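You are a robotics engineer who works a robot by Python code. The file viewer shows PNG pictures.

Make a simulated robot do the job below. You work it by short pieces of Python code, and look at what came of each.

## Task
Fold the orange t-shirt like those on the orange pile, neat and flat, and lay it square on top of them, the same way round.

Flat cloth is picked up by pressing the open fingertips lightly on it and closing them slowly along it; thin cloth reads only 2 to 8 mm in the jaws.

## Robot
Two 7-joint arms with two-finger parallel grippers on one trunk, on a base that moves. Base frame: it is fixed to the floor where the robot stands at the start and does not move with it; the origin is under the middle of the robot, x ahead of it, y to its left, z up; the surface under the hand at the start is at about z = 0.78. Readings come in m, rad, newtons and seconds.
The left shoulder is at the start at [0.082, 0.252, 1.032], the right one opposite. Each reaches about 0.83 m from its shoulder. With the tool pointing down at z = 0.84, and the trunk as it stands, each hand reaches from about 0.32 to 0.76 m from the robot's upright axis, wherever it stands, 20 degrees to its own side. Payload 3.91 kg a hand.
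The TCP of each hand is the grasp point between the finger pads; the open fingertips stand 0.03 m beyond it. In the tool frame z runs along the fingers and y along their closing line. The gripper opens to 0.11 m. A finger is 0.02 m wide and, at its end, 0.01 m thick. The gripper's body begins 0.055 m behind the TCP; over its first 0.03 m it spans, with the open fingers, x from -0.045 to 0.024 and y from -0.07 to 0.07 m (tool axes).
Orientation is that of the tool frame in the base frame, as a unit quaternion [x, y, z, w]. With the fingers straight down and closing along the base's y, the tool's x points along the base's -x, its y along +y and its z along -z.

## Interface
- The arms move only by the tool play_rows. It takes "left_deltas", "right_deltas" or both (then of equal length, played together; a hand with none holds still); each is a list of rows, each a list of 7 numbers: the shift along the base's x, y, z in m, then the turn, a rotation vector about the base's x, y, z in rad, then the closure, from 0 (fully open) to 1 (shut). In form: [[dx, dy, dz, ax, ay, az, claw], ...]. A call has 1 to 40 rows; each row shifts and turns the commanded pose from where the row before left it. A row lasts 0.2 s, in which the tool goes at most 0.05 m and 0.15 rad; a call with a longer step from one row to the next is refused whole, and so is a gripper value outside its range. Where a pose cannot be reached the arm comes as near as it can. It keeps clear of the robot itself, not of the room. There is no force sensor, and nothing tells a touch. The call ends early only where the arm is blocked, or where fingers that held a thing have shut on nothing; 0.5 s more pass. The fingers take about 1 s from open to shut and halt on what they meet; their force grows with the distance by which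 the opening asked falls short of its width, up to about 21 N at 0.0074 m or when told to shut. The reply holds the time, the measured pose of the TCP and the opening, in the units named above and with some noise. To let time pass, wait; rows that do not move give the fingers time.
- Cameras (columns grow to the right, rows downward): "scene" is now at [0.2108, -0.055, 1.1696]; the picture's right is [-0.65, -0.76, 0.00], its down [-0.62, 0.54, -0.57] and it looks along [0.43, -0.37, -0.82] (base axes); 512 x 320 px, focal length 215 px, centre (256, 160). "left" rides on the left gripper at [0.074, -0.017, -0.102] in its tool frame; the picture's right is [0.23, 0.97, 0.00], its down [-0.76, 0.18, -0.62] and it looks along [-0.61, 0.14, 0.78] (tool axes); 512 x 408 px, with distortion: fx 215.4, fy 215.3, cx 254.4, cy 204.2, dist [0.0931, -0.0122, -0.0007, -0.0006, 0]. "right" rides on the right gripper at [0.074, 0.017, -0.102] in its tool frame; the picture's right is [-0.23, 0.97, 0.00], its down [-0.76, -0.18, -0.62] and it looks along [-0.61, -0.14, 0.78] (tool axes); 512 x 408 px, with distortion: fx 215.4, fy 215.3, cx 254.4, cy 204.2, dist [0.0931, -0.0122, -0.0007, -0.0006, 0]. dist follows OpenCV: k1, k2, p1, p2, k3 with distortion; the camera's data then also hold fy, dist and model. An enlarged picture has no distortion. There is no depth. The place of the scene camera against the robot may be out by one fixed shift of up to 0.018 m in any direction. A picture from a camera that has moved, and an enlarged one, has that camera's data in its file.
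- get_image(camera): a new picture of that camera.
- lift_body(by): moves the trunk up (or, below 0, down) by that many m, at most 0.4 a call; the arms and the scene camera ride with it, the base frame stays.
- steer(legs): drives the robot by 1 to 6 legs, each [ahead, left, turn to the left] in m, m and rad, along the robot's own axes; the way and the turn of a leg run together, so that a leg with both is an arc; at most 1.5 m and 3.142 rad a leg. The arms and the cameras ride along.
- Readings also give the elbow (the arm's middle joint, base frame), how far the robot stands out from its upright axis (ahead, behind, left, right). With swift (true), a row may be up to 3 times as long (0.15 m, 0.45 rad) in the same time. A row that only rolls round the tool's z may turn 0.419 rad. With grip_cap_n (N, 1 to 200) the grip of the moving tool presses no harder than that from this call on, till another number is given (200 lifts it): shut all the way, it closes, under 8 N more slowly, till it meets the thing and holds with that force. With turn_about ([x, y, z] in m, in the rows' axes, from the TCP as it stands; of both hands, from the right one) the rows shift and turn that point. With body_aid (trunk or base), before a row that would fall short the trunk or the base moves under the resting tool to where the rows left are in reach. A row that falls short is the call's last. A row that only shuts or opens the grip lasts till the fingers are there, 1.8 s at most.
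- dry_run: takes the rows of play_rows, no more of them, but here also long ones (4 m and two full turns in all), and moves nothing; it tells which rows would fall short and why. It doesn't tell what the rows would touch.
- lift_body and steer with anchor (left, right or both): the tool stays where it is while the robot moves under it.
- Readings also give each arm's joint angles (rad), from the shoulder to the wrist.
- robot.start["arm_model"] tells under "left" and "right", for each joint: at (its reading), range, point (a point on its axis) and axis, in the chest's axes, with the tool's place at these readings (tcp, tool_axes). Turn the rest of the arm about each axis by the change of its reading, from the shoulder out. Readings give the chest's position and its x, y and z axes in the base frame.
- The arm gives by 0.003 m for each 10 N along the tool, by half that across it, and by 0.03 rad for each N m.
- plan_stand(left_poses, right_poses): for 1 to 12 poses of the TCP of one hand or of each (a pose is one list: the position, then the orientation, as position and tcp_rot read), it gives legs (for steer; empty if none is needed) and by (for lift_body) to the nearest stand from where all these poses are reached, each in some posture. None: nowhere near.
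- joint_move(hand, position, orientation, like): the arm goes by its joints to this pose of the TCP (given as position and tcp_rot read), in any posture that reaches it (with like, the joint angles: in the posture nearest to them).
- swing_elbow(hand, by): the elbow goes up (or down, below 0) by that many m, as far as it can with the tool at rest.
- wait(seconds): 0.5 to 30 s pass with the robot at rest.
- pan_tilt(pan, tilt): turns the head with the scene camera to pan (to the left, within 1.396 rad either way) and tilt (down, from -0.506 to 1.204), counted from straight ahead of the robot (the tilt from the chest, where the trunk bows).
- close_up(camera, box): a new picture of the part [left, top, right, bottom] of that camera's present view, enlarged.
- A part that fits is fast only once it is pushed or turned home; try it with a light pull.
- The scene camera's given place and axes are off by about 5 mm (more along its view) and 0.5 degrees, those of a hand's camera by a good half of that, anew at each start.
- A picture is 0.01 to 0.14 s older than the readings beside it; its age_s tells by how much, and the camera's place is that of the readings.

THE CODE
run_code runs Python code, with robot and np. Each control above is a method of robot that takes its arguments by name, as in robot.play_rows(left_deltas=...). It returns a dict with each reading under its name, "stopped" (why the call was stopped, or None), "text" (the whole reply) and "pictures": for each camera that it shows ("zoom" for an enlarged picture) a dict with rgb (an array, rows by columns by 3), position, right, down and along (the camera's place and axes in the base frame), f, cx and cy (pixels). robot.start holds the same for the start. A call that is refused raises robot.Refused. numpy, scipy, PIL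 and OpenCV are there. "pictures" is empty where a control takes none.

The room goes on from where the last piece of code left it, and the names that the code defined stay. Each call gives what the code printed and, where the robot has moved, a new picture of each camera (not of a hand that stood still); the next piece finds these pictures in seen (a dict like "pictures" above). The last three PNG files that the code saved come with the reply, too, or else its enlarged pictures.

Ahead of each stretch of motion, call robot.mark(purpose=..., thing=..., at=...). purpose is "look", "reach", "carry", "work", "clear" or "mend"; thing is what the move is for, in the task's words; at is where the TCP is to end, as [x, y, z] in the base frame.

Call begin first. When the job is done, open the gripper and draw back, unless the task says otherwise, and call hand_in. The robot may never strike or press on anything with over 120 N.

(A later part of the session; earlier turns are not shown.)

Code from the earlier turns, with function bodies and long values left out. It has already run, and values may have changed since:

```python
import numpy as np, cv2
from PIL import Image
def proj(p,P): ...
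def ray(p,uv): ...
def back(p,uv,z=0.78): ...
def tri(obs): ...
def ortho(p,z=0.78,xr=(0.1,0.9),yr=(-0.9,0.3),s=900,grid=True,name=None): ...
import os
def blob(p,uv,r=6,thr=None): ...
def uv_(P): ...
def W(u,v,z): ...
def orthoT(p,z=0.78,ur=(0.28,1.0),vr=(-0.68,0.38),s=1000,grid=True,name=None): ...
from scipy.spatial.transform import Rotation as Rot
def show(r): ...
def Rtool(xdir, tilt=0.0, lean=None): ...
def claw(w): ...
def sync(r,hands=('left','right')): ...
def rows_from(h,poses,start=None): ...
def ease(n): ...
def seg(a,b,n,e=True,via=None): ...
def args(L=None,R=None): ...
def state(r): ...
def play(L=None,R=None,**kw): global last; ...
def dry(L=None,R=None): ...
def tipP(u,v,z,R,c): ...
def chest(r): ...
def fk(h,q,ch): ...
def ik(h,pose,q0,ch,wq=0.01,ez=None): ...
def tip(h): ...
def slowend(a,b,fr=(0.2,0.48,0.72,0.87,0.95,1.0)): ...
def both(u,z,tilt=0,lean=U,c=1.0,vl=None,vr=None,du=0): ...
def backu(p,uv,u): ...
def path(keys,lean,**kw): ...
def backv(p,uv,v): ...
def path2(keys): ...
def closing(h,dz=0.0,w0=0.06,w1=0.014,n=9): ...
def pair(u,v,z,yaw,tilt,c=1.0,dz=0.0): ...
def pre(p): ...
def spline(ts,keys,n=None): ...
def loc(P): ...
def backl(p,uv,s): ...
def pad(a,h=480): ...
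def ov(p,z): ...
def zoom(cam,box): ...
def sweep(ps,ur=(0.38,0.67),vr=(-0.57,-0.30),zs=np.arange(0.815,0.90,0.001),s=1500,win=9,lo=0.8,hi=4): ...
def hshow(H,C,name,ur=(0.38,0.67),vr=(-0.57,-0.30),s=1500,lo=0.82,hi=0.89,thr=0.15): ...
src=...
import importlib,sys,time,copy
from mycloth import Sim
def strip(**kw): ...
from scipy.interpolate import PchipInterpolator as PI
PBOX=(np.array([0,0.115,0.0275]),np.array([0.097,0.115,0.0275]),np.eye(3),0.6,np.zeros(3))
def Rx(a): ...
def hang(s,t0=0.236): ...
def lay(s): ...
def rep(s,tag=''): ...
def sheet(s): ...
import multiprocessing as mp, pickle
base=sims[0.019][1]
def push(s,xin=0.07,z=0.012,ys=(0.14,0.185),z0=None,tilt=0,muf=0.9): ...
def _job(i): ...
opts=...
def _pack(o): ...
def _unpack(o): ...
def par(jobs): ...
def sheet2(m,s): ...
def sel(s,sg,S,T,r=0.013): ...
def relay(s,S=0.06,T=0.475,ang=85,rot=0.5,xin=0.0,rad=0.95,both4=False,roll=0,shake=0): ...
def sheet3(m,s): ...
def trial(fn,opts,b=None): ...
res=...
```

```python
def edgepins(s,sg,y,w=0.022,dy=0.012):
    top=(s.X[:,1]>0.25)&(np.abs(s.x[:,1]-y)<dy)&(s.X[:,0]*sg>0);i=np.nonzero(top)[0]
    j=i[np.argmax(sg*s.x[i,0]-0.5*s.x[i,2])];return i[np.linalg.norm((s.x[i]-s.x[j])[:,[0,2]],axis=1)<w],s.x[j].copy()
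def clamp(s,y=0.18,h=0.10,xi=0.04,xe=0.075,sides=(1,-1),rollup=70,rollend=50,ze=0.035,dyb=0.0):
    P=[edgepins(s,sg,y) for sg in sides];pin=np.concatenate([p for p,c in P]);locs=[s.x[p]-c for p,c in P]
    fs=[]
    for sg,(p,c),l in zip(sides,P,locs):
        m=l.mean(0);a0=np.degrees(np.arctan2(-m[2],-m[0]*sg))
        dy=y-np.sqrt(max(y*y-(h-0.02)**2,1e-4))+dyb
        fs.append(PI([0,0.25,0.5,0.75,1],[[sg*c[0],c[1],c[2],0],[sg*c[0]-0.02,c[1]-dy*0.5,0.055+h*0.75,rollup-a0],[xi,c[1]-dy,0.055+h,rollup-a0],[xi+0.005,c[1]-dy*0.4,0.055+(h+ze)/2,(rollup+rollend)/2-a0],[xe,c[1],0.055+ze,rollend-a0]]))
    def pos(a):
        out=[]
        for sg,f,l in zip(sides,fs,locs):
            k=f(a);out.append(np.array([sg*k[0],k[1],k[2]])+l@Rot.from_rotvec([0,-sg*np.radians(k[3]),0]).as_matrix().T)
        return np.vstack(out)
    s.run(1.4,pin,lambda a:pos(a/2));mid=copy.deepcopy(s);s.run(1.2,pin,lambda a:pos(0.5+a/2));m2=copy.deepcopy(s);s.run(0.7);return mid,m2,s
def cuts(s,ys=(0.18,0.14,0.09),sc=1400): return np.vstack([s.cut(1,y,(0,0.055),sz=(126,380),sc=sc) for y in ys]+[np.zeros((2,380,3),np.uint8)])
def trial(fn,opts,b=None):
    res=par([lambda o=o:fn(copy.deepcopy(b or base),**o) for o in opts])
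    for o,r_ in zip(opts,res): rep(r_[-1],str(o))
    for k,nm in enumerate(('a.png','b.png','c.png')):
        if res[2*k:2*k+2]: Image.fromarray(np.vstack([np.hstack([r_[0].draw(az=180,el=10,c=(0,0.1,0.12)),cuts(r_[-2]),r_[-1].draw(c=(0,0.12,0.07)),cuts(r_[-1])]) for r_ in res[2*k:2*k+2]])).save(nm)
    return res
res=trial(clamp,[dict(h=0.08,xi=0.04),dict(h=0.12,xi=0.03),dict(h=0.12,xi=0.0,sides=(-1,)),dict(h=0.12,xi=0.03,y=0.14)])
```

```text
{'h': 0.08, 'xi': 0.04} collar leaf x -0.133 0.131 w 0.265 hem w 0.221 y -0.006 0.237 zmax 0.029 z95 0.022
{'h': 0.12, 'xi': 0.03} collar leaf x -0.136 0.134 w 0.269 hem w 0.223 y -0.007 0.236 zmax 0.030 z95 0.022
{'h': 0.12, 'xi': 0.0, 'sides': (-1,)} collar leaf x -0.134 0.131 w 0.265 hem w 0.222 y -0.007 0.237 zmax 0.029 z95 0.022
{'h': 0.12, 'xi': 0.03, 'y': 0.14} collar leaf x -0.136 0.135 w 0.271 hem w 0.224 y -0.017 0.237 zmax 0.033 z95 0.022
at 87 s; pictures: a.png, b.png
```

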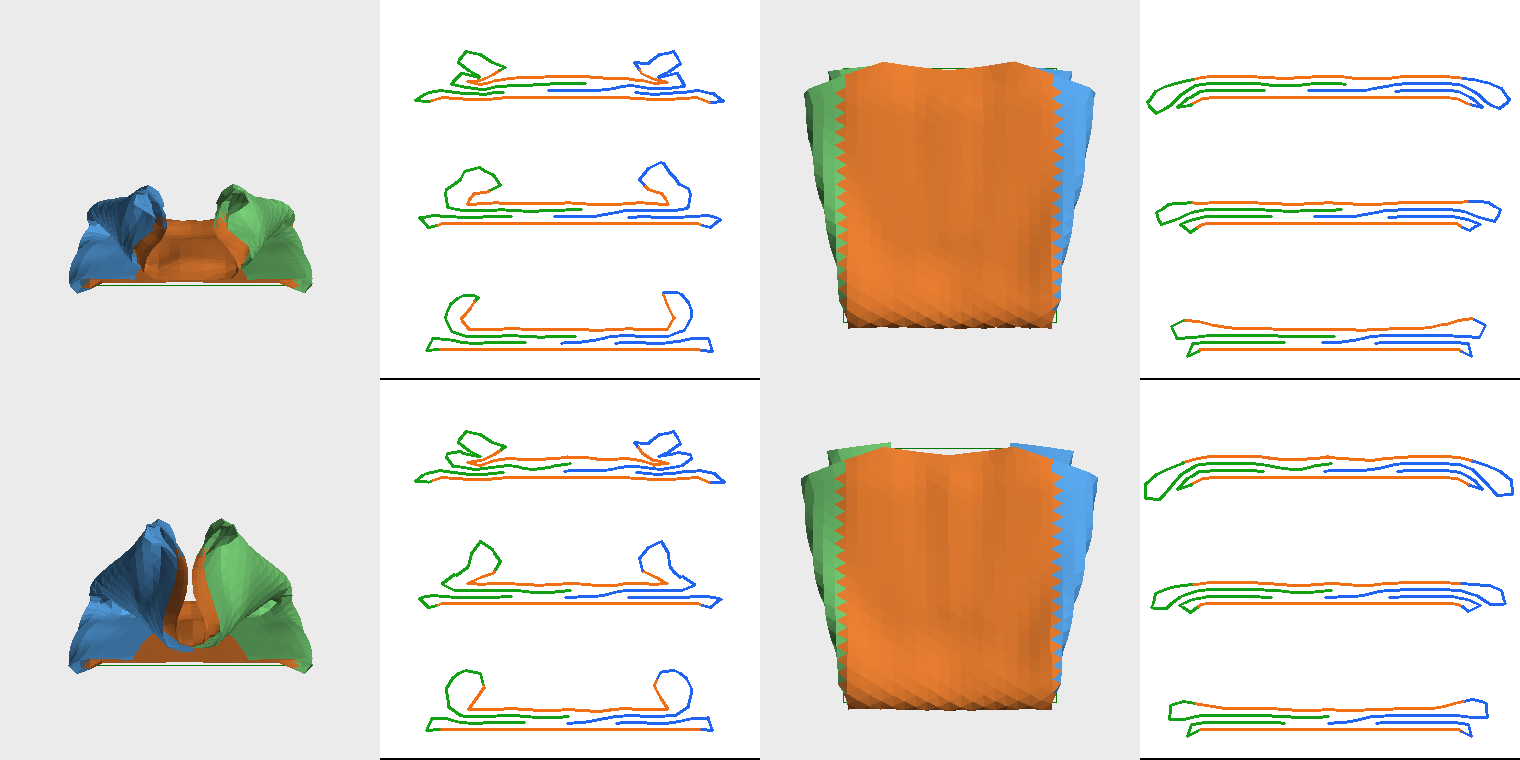

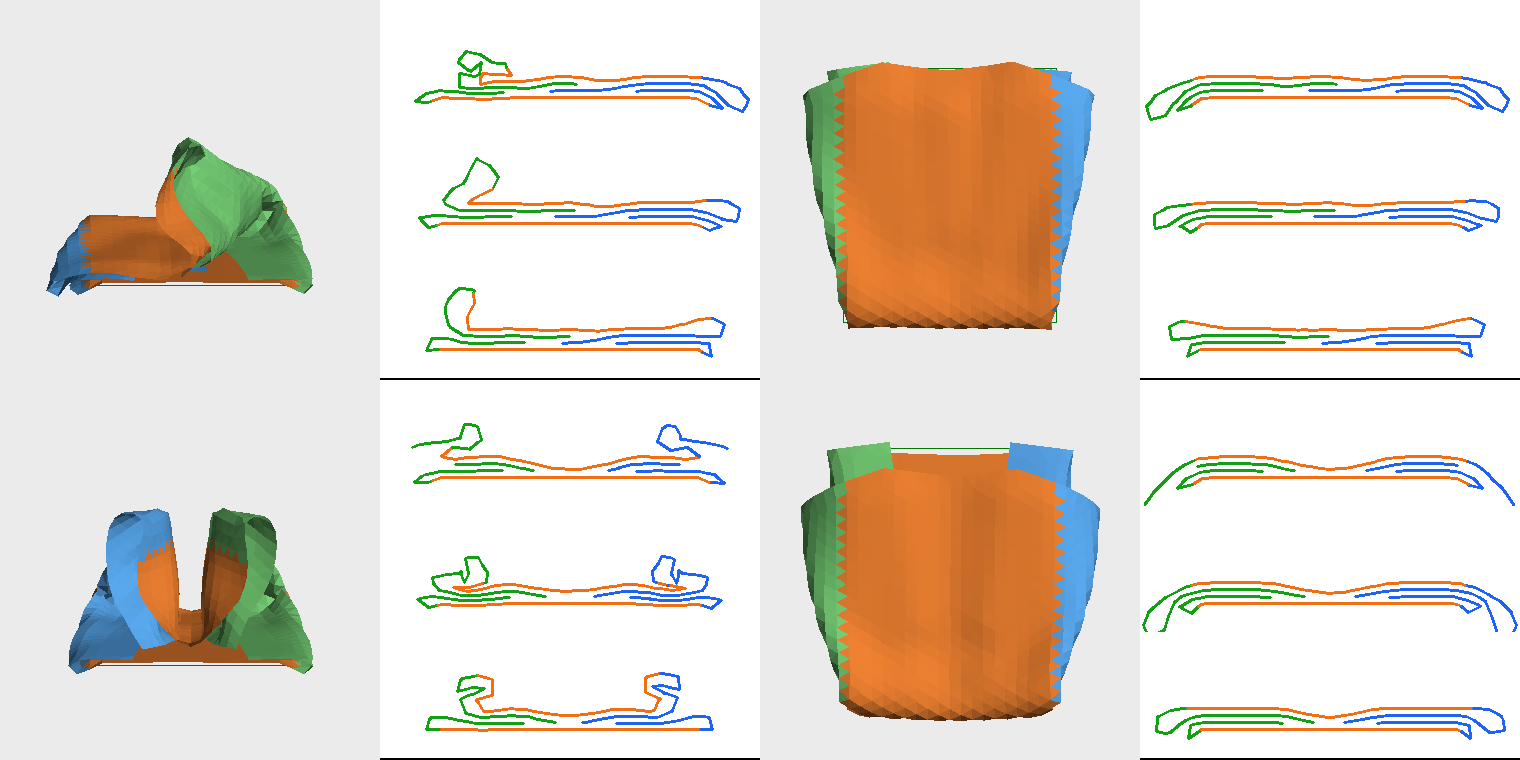

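```python
def rehang(s,gx=0.03,depth=0.03,gw=0.0115,top=0.30,tilt=55,shake=0.0,lay_=True):
    y0=s.x[:,1].min();x=s.x
    pin=np.nonzero((np.abs(np.abs(x[:,0])-gx)<gw)&(x[:,1]<y0+depth+0.005))[0]
    zc=x[pin,2].mean();o=np.array([0,y0+depth,zc]);l=x[pin]-o;l2=l*[1,1,0.75]
    s.run(0.3,pin,lambda a:o+l+(l2-l)*a)
    s.gp=pin;s.loc=l2@Rx(-90)  .T
    f=PI([0,0.25,0.65,1],[[o[1],zc,90],[o[1]+0.04,zc+0.07,70],[0.20,0.26,tilt],[0.295,0.31,55]])
    s.run(2.2,pin,lambda a:s.loc@Rx(f(a)[2]).T+[0,f(a)[0],f(a)[1]]);P=s.x[pin].copy();s.run(0.8,pin,lambda a:P+[0,0,shake*np.sin(4*np.pi*a)])
    m=copy.deepcopy(s);lay(s);return m,s
def trial2(fn,opts,b=None):
    res=par([lambda o=o:fn(copy.deepcopy(b or base),**o) for o in opts])
    for o,r_ in zip(opts,res): rep(r_[0],'mid');rep(r_[-1],str(o))
    for k,nm in enumerate(('a.png','b.png','c.png')):
        if res[2*k:2*k+2]: Image.fromarray(np.vstack([np.hstack([r_[0].draw(az=180,el=0),r_[0].draw(az=0,el=-89),r_[-1].draw(c=(0,0.12,0.07)),cuts(r_[-1])]) for r_ in res[2*k:2*k+2]])).save(nm)
    return res
res=trial2(rehang,[dict(gx=0.03),dict(gx=0.045),dict(gx=0.0),dict(gx=0.03,depth=0.05)])
```

```text
mid collar leaf x -0.101 0.101 w 0.202 hem w 0.183 y 0.247 0.357 zmax 0.275 z95 0.261
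{'gx': 0.03} collar leaf x -0.122 0.119 w 0.241 hem w 0.183 y 0.000 0.251 zmax 0.032 z95 0.027
mid collar leaf x -0.121 0.118 w 0.239 hem w 0.195 y 0.256 0.350 zmax 0.274 z95 0.262
{'gx': 0.045} collar leaf x -0.126 0.124 w 0.250 hem w 0.200 y 0.009 0.251 zmax 0.027 z95 0.021
mid collar leaf x -0.091 0.091 w 0.183 hem w 0.139 y 0.183 0.382 zmax 0.274 z95 0.232
{'gx': 0.0} collar leaf x -0.117 0.155 w 0.272 hem w 0.194 y 0.045 0.305 zmax 0.044 z95 0.038
mid collar leaf x -0.109 0.105 w 0.214 hem w 0.187 y 0.228 0.355 zmax 0.286 z95 0.272
{'gx': 0.03, 'depth': 0.05} collar leaf x -0.119 0.123 w 0.242 hem w 0.198 y -0.021 0.224 zmax 0.029 z95 0.023
at 87 s; pictures: a.png, b.png
```

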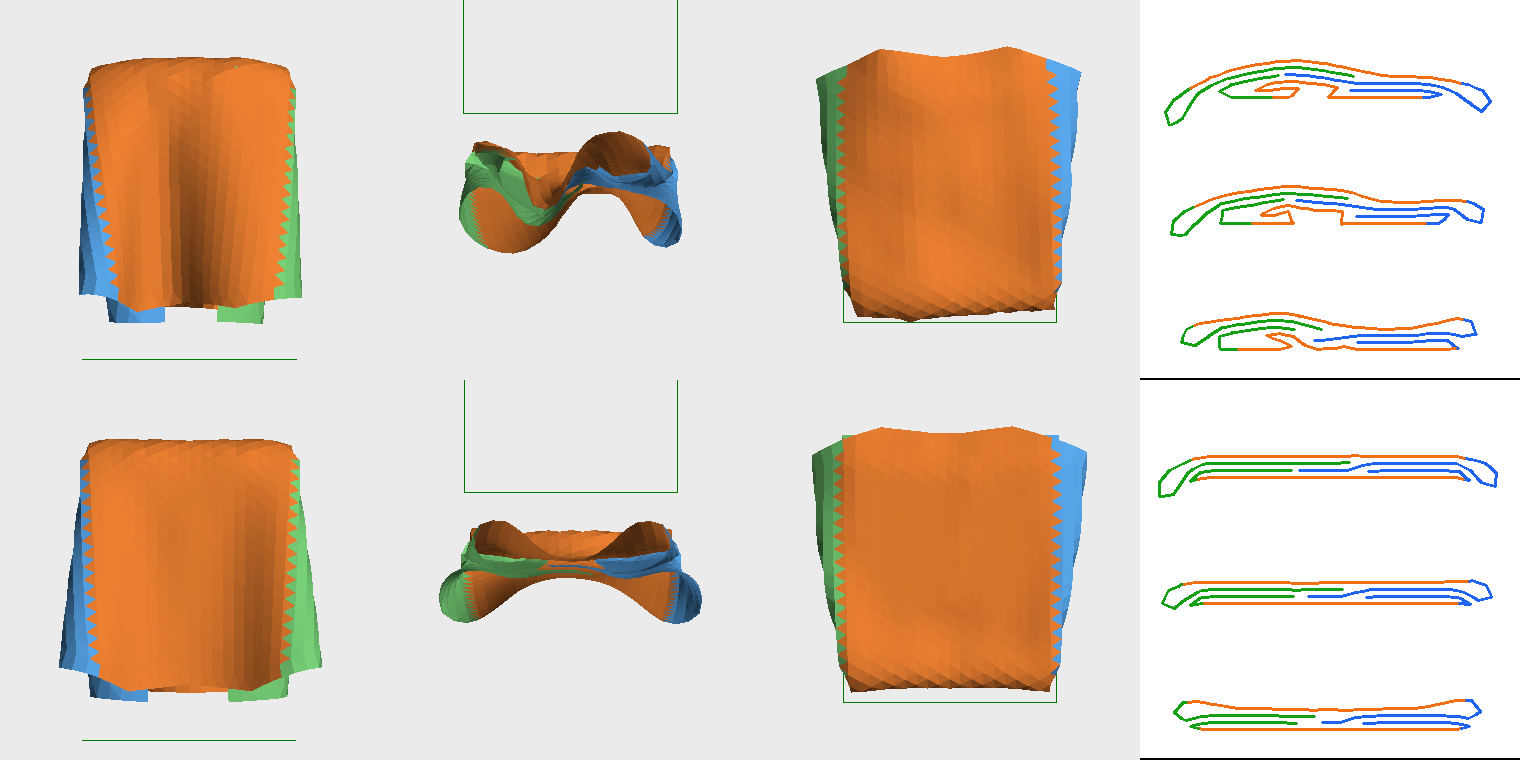

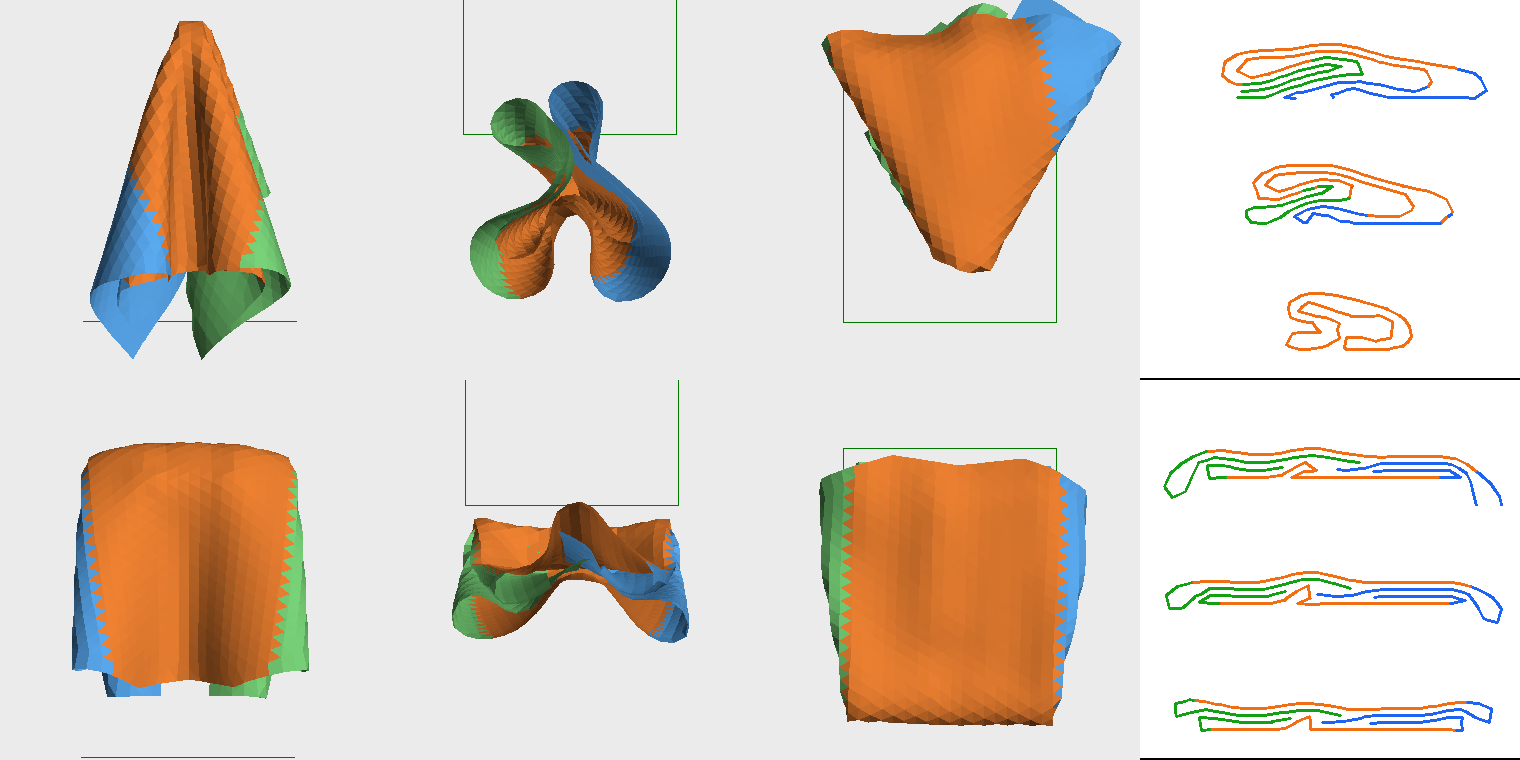

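```python
def openend(s,gx=0.055,gy=0.22,gw=0.012,gd=0.014,h=0.25,shake=0.0,rot=70,back=0.0,toe=0):
    x=s.x;pin=np.nonzero((np.abs(np.abs(x[:,0])-gx)<gw)&(np.abs(x[:,1]-gy)<gd))[0]
    o=np.array([0,gy,x[pin,2].mean()]);l=x[pin]-o
    f=PI([0,0.4,1],[[o[1],o[2],0],[0.15,0.055+h*0.58,rot*0.6],[-back,0.055+h,rot]])
    pos=lambda k:l@Rx(k[2]).T+[0,k[0],k[1]]
    s.run(1.8,pin,lambda a:pos(f(a*a*(3-2*a))));P=s.x[pin].copy();s.run(1.0,pin,lambda a:P+[0,0,shake*np.sin(6*np.pi*a)])
    m=copy.deepcopy(s)
    g=PI([0,0.2,0.6,1],[[-back,0.055+h,rot],[-back+0.005,0.055+0.2,rot],[0.11,0.055+0.115,rot*0.6],[o[1],o[2],0]])
    s.run(2.4,pin,lambda a:pos(g(a)));s.run(0.5);return m,s
res=trial2(openend,[dict(gx=0.055,back=0.02),dict(gx=0.055,back=0.02,shake=0.02),dict(gx=0.08,gy=0.215,back=0.02),dict(gx=0.04,gy=0.215,back=0.02)])
```

```text
mid collar leaf x -0.103 0.102 w 0.205 hem w 0.196 y -0.073 0.021 zmax 0.267 z95 0.242
{'gx': 0.055, 'back': 0.02} collar leaf x -0.123 0.118 w 0.240 hem w 0.222 y -0.012 0.233 zmax 0.049 z95 0.034
mid collar leaf x -0.101 0.099 w 0.200 hem w 0.196 y -0.076 0.027 zmax 0.267 z95 0.241
{'gx': 0.055, 'back': 0.02, 'shake': 0.02} collar leaf x -0.122 0.117 w 0.239 hem w 0.224 y -0.014 0.232 zmax 0.052 z95 0.035
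mid collar leaf x -0.115 0.114 w 0.229 hem w 0.221 y -0.070 0.004 zmax 0.270 z95 0.249
{'gx': 0.08, 'gy': 0.215, 'back': 0.02} collar leaf x -0.122 0.124 w 0.246 hem w 0.222 y -0.008 0.233 zmax 0.050 z95 0.033
mid collar leaf x -0.100 0.098 w 0.198 hem w 0.193 y -0.074 0.033 zmax 0.269 z95 0.244
{'gx': 0.04, 'gy': 0.215, 'back': 0.02} collar leaf x -0.119 0.118 w 0.237 hem w 0.202 y -0.014 0.234 zmax 0.051 z95 0.035
at 87 s; pictures: a.png, b.png
```

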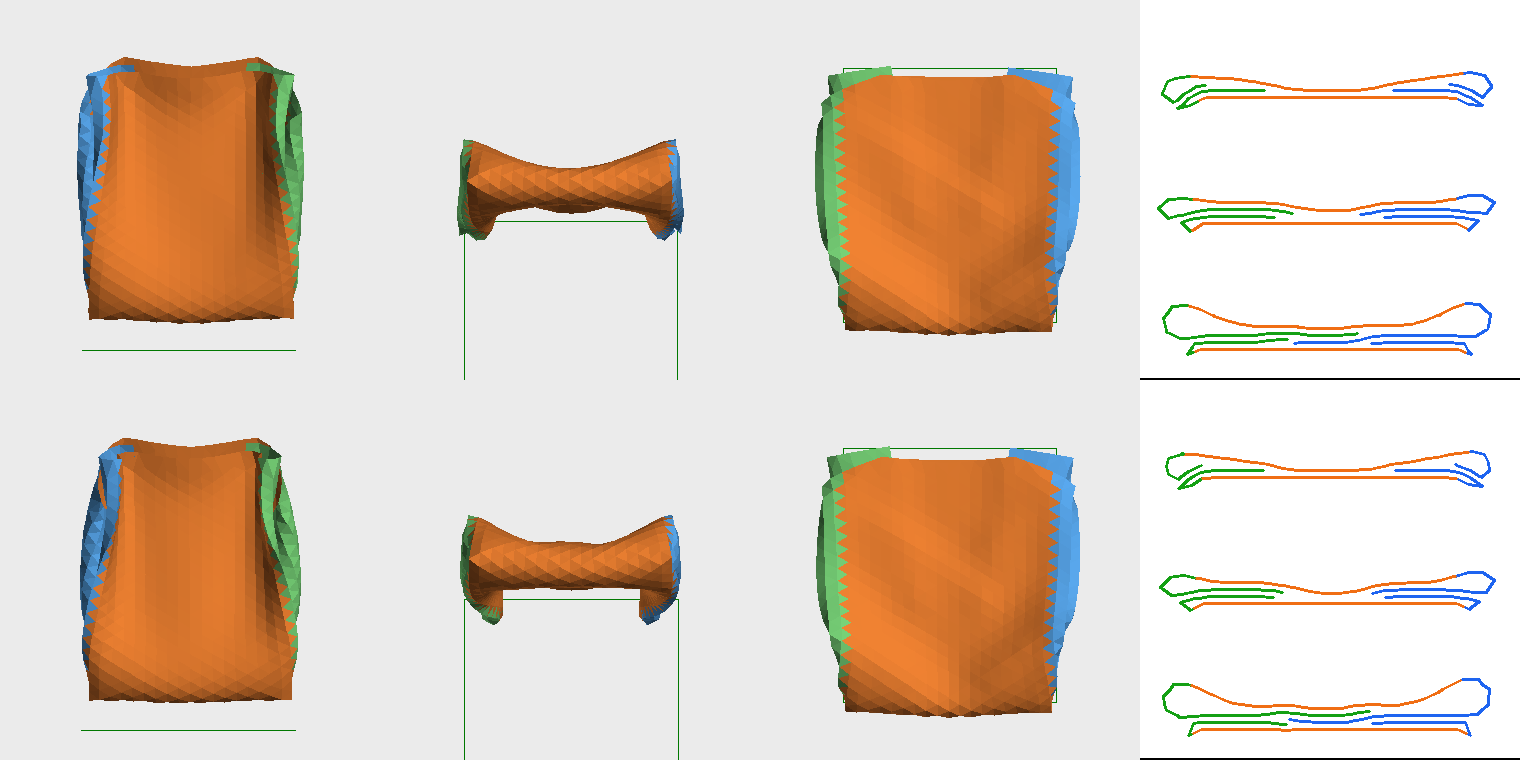

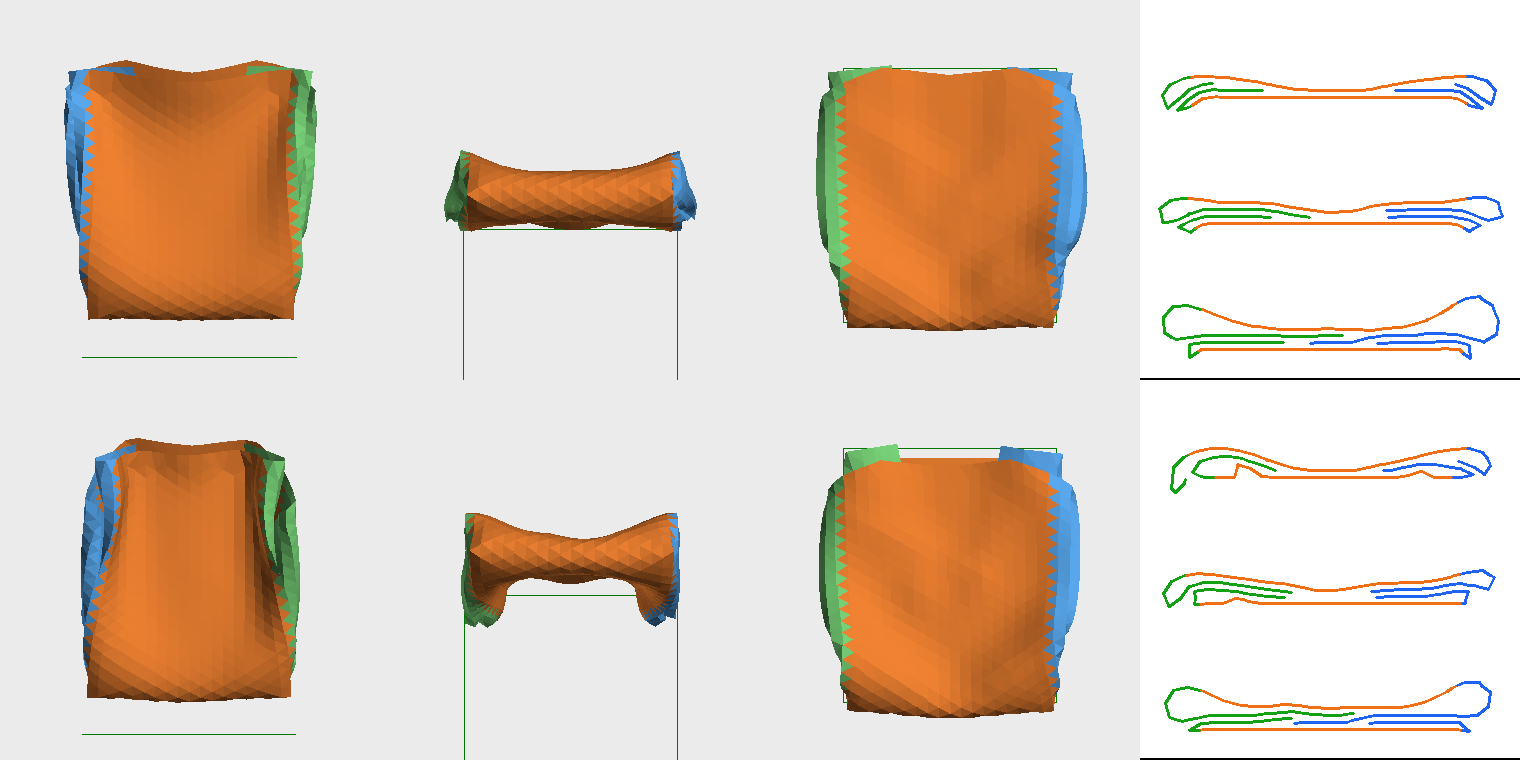

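```python
def hang2(s,t0=0.236,gx=0.076,dep=0.033,toe=0):
    x=s.x;pin=np.nonzero((np.abs(np.abs(x[:,0])-gx)<0.0115)&(np.abs(x[:,1]-t0)<dep))[0]
    x0=x[pin].copy();tau=x0[:,1]-t0;rr=np.where(np.abs(s.X[pin,0])<0.098,0.0075,0.0027)
    def pos(f):
        ph=f*np.pi/2;r=x0[:,2]+(rr-x0[:,2])*min(1,3*f);th=np.minimum(np.abs(tau)/r*f,ph);e=np.abs(tau)-r*th
        return np.c_[x0[:,0],t0+np.sign(tau)*(r*np.sin(th)+e*np.cos(th)),r*np.cos(th)-e*np.sin(th)+dep*np.sin(ph)]
    s.run(0.6,pin,pos);o=np.array([0,t0,0.008]);l=s.x[pin]-o;s.gp=pin
    if toe:
        for sg in(1,-1):
            m=l[:,0]*sg>0;c=np.array([sg*gx,0,0.015]);l[m]=c+(l[m]-c)@Rot.from_rotvec([0,sg*np.radians(toe),0]).as_matrix().T
    l0=s.x[pin]-o;s.loc=l
    f=PI([0,0.6,1],[[t0,0.008,0],[t0,0.24,5],[t0,0.31,55]])
    s.run(2.0,pin,lambda a:(l0+(l-l0)*min(1,2*a))@Rx(f(a)[2]).T+[0,f(a)[0],f(a)[1]]);P=s.x[pin].copy();s.run(0.6,pin,lambda a:P)
    s.x[:,1]+=0.295-t0;s.boxes=[PBOX];m=copy.deepcopy(s);lay(s);return m,s
st=strip(c=0.017)
res=trial2(hang2,[dict(gx=0.055),dict(gx=0.04),dict(gx=0.055,toe=10),dict(gx=0.076,toe=12)],b=st)
```

```text
mid collar leaf x -0.112 0.113 w 0.225 hem w 0.184 y 0.260 0.331 zmax 0.277 z95 0.265
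{'gx': 0.055} collar leaf x -0.117 0.117 w 0.235 hem w 0.201 y -0.002 0.242 zmax 0.031 z95 0.022
mid collar leaf x -0.099 0.101 w 0.200 hem w 0.181 y 0.252 0.336 zmax 0.277 z95 0.265
{'gx': 0.04} collar leaf x -0.111 0.113 w 0.224 hem w 0.195 y -0.002 0.242 zmax 0.032 z95 0.024
mid collar leaf x -0.106 0.107 w 0.213 hem w 0.184 y 0.263 0.339 zmax 0.276 z95 0.265
{'gx': 0.055, 'toe': 10} collar leaf x -0.118 0.114 w 0.232 hem w 0.197 y -0.002 0.241 zmax 0.033 z95 0.022
mid collar leaf x -0.119 0.117 w 0.236 hem w 0.199 y 0.258 0.350 zmax 0.277 z95 0.265
{'gx': 0.076, 'toe': 12} collar leaf x -0.120 0.129 w 0.249 hem w 0.209 y -0.005 0.240 zmax 0.032 z95 0.021
at 87 s; pictures: a.png, b.png
```

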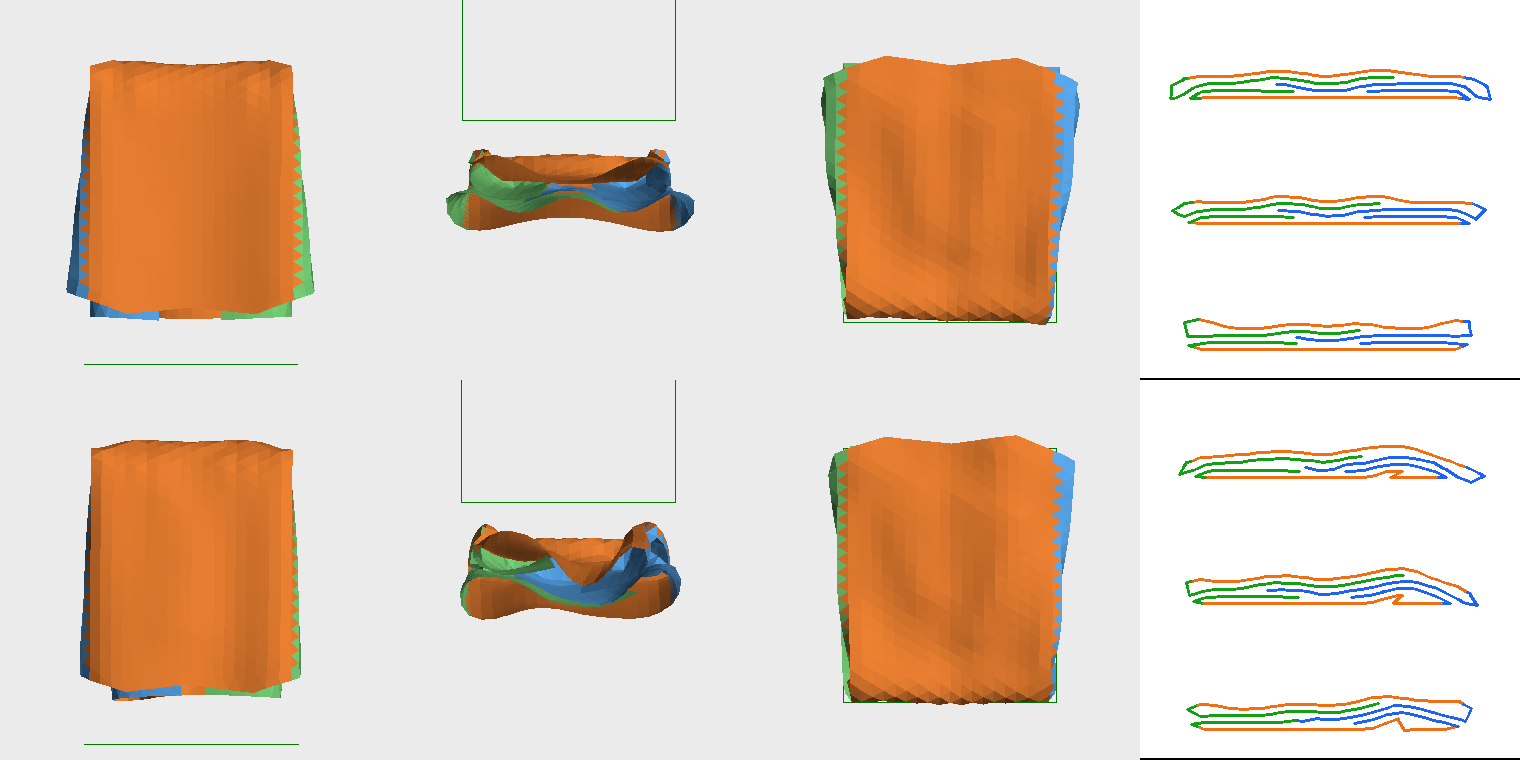

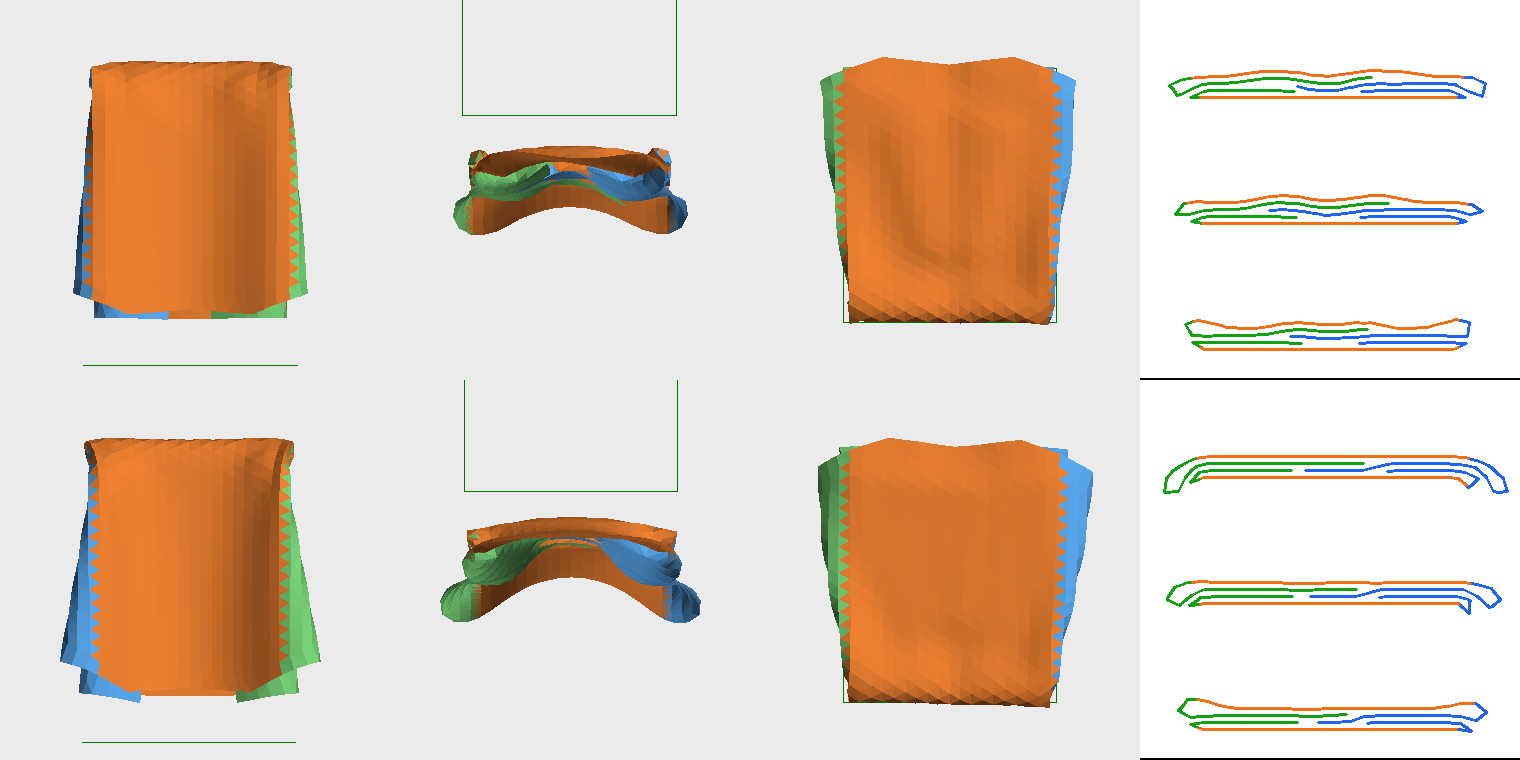

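```python
def central(s,w=0.08,y=0.155,layers='all',press=False,we=0.03):
    x=s.x;m=(np.abs(np.abs(x[:,0])-w/2-0.005)<0.009)&(np.abs(x[:,1]-y)<0.013)
    top=s.X[:,1]>0.25;flap=np.abs(s.X[:,0])>0.098
    if layers=='top':m&=top
    if layers=='nohem':m&=top|flap
    pin=np.nonzero(m)[0];x0=x[pin].copy();sg=np.sign(x0[:,0])
    s.v[(np.abs(x[:,0])<0.02)&top,2]+=0.3
    s.run(1.2,pin,lambda a:x0-np.c_[sg*(w-we)/2*a,0*sg,0*sg]);mid=copy.deepcopy(s);s.run(1.0)
    return mid,mid,s
res=trial(central,[dict(layers='all',w=0.09),dict(layers='nohem',w=0.09),dict(layers='top',w=0.09),dict(layers='top',w=0.11,y=0.13)])
```

```text
{'layers': 'all', 'w': 0.09} collar leaf x -0.118 0.112 w 0.230 hem w 0.192 y -0.004 0.238 zmax 0.044 z95 0.029
{'layers': 'nohem', 'w': 0.09} collar leaf x -0.127 0.125 w 0.252 hem w 0.202 y -0.005 0.237 zmax 0.030 z95 0.023
{'layers': 'top', 'w': 0.09} collar leaf x -0.120 0.112 w 0.232 hem w 0.220 y -0.005 0.237 zmax 0.040 z95 0.027
{'layers': 'top', 'w': 0.11, 'y': 0.13} collar leaf x -0.109 0.129 w 0.238 hem w 0.223 y -0.007 0.235 zmax 0.034 z95 0.026
at 87 s; pictures: a.png, b.png
```

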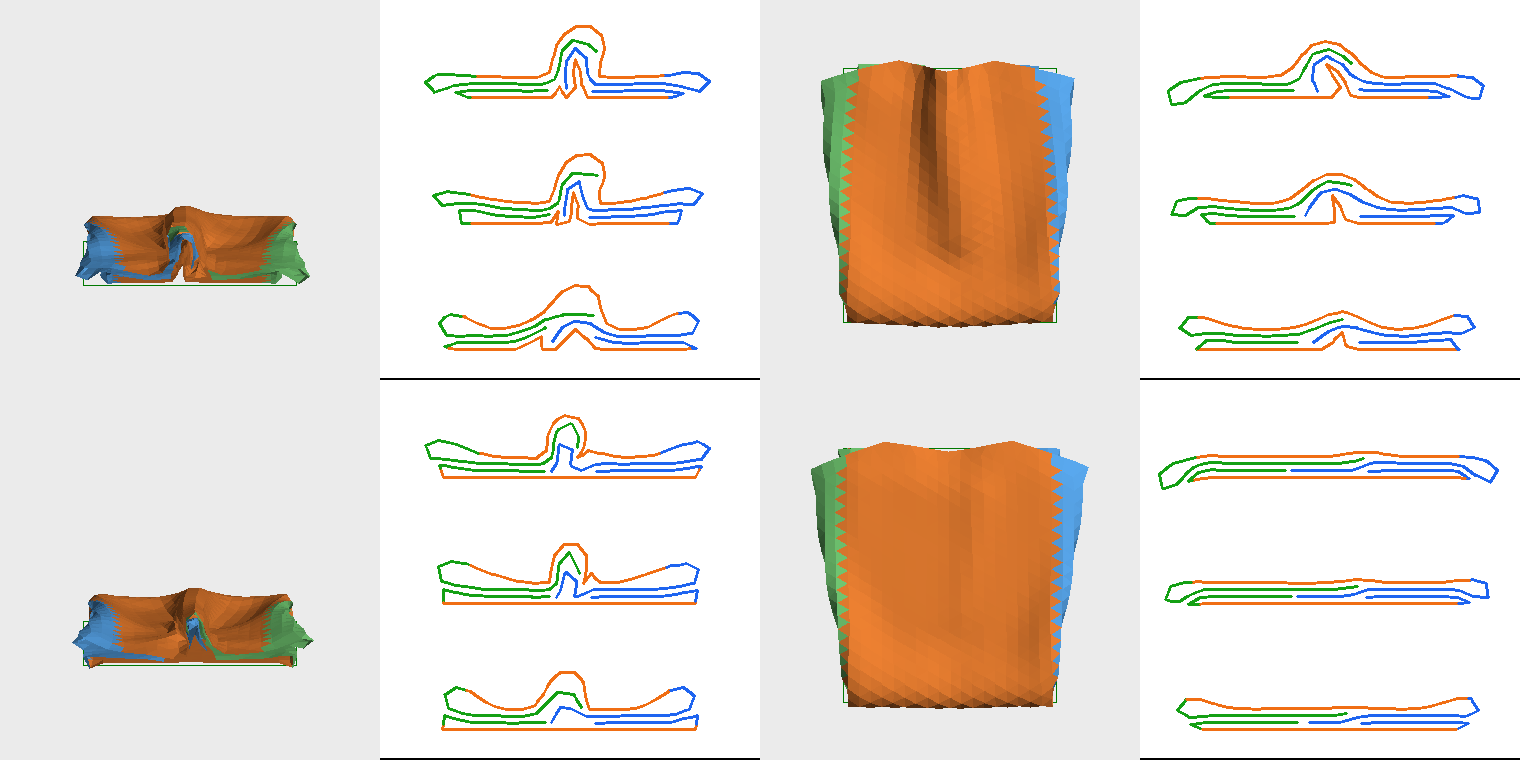

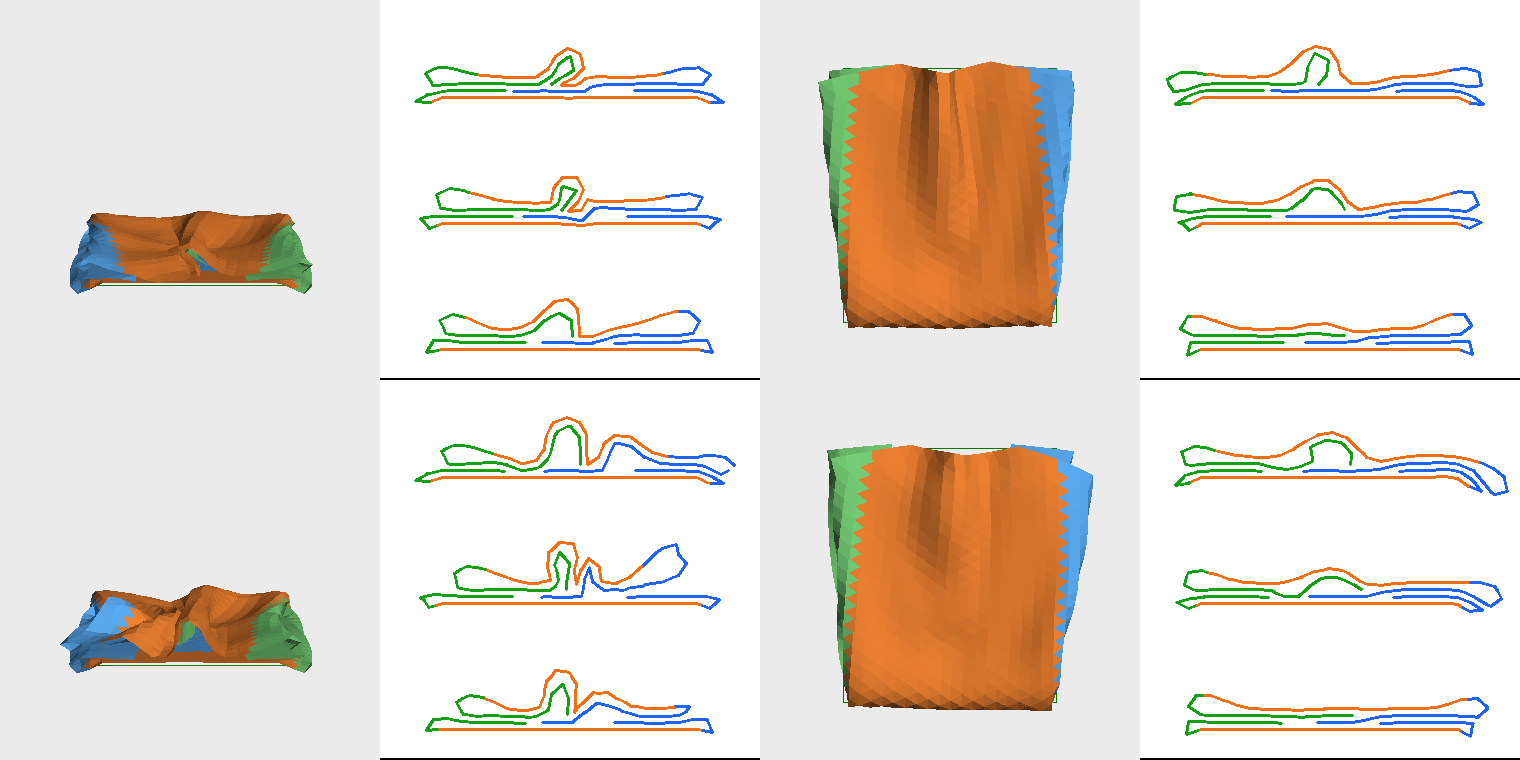

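```python
src2=src.replace("np.maximum(0.12*st,st+0.88*0.08*s.L)*0+0.12*st+0.88*np.minimum(st+0.06*s.L,0)","s.cf*st+(1-s.cf)*np.minimum(st+0.06*s.L,0)").replace("mup=0.6):","mup=0.6,cf=0.12):\n        s.cf=cf")
ns={};exec(src2,ns);Sim=ns['Sim']
def full(c,cf,mu,mup):
    global PBOX
    s=strip(c=c,cf=cf,mu=mu);PBOX=(PBOX[0],PBOX[1],PBOX[2],mup,PBOX[4]);return hang2(s)
cal=[(0.014,0.6,0.6,0.35),(0.014,0.6,0.9,0.6),(0.018,1.0,0.6,0.35),(0.011,0.3,0.7,0.4)]
resc=par([lambda o=o:full(*o) for o in cal])
for o,r_ in zip(cal,resc): rep(r_[0],'hang');rep(r_[1],str(o))
Image.fromarray(np.vstack([np.hstack([r_[0].draw(az=90,el=0),r_[0].draw(az=0,el=-89),r_[-1].draw(c=(0,0.12,0.07)),cuts(r_[-1])]) for r_ in resc])).save('a.png')
```

```text
hang collar leaf x -0.127 0.127 w 0.254 hem w 0.210 y 0.261 0.341 zmax 0.276 z95 0.265
(0.014, 0.6, 0.6, 0.35) collar leaf x -0.129 0.129 w 0.259 hem w 0.223 y 0.000 0.244 zmax 0.032 z95 0.023
hang collar leaf x -0.128 0.126 w 0.254 hem w 0.213 y 0.262 0.339 zmax 0.276 z95 0.264
(0.014, 0.6, 0.9, 0.6) collar leaf x -0.129 0.127 w 0.256 hem w 0.219 y -0.004 0.242 zmax 0.033 z95 0.024
hang collar leaf x -0.125 0.124 w 0.249 hem w 0.207 y 0.261 0.351 zmax 0.276 z95 0.265
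(0.018, 1.0, 0.6, 0.35) collar leaf x -0.132 0.130 w 0.262 hem w 0.225 y 0.000 0.246 zmax 0.030 z95 0.023
hang collar leaf x -0.126 0.125 w 0.252 hem w 0.213 y 0.262 0.337 zmax 0.276 z95 0.264
(0.011, 0.3, 0.7, 0.4) collar leaf x -0.126 0.125 w 0.251 hem w 0.220 y 0.002 0.245 zmax 0.033 z95 0.025
at 87 s; pictures: a.png
```

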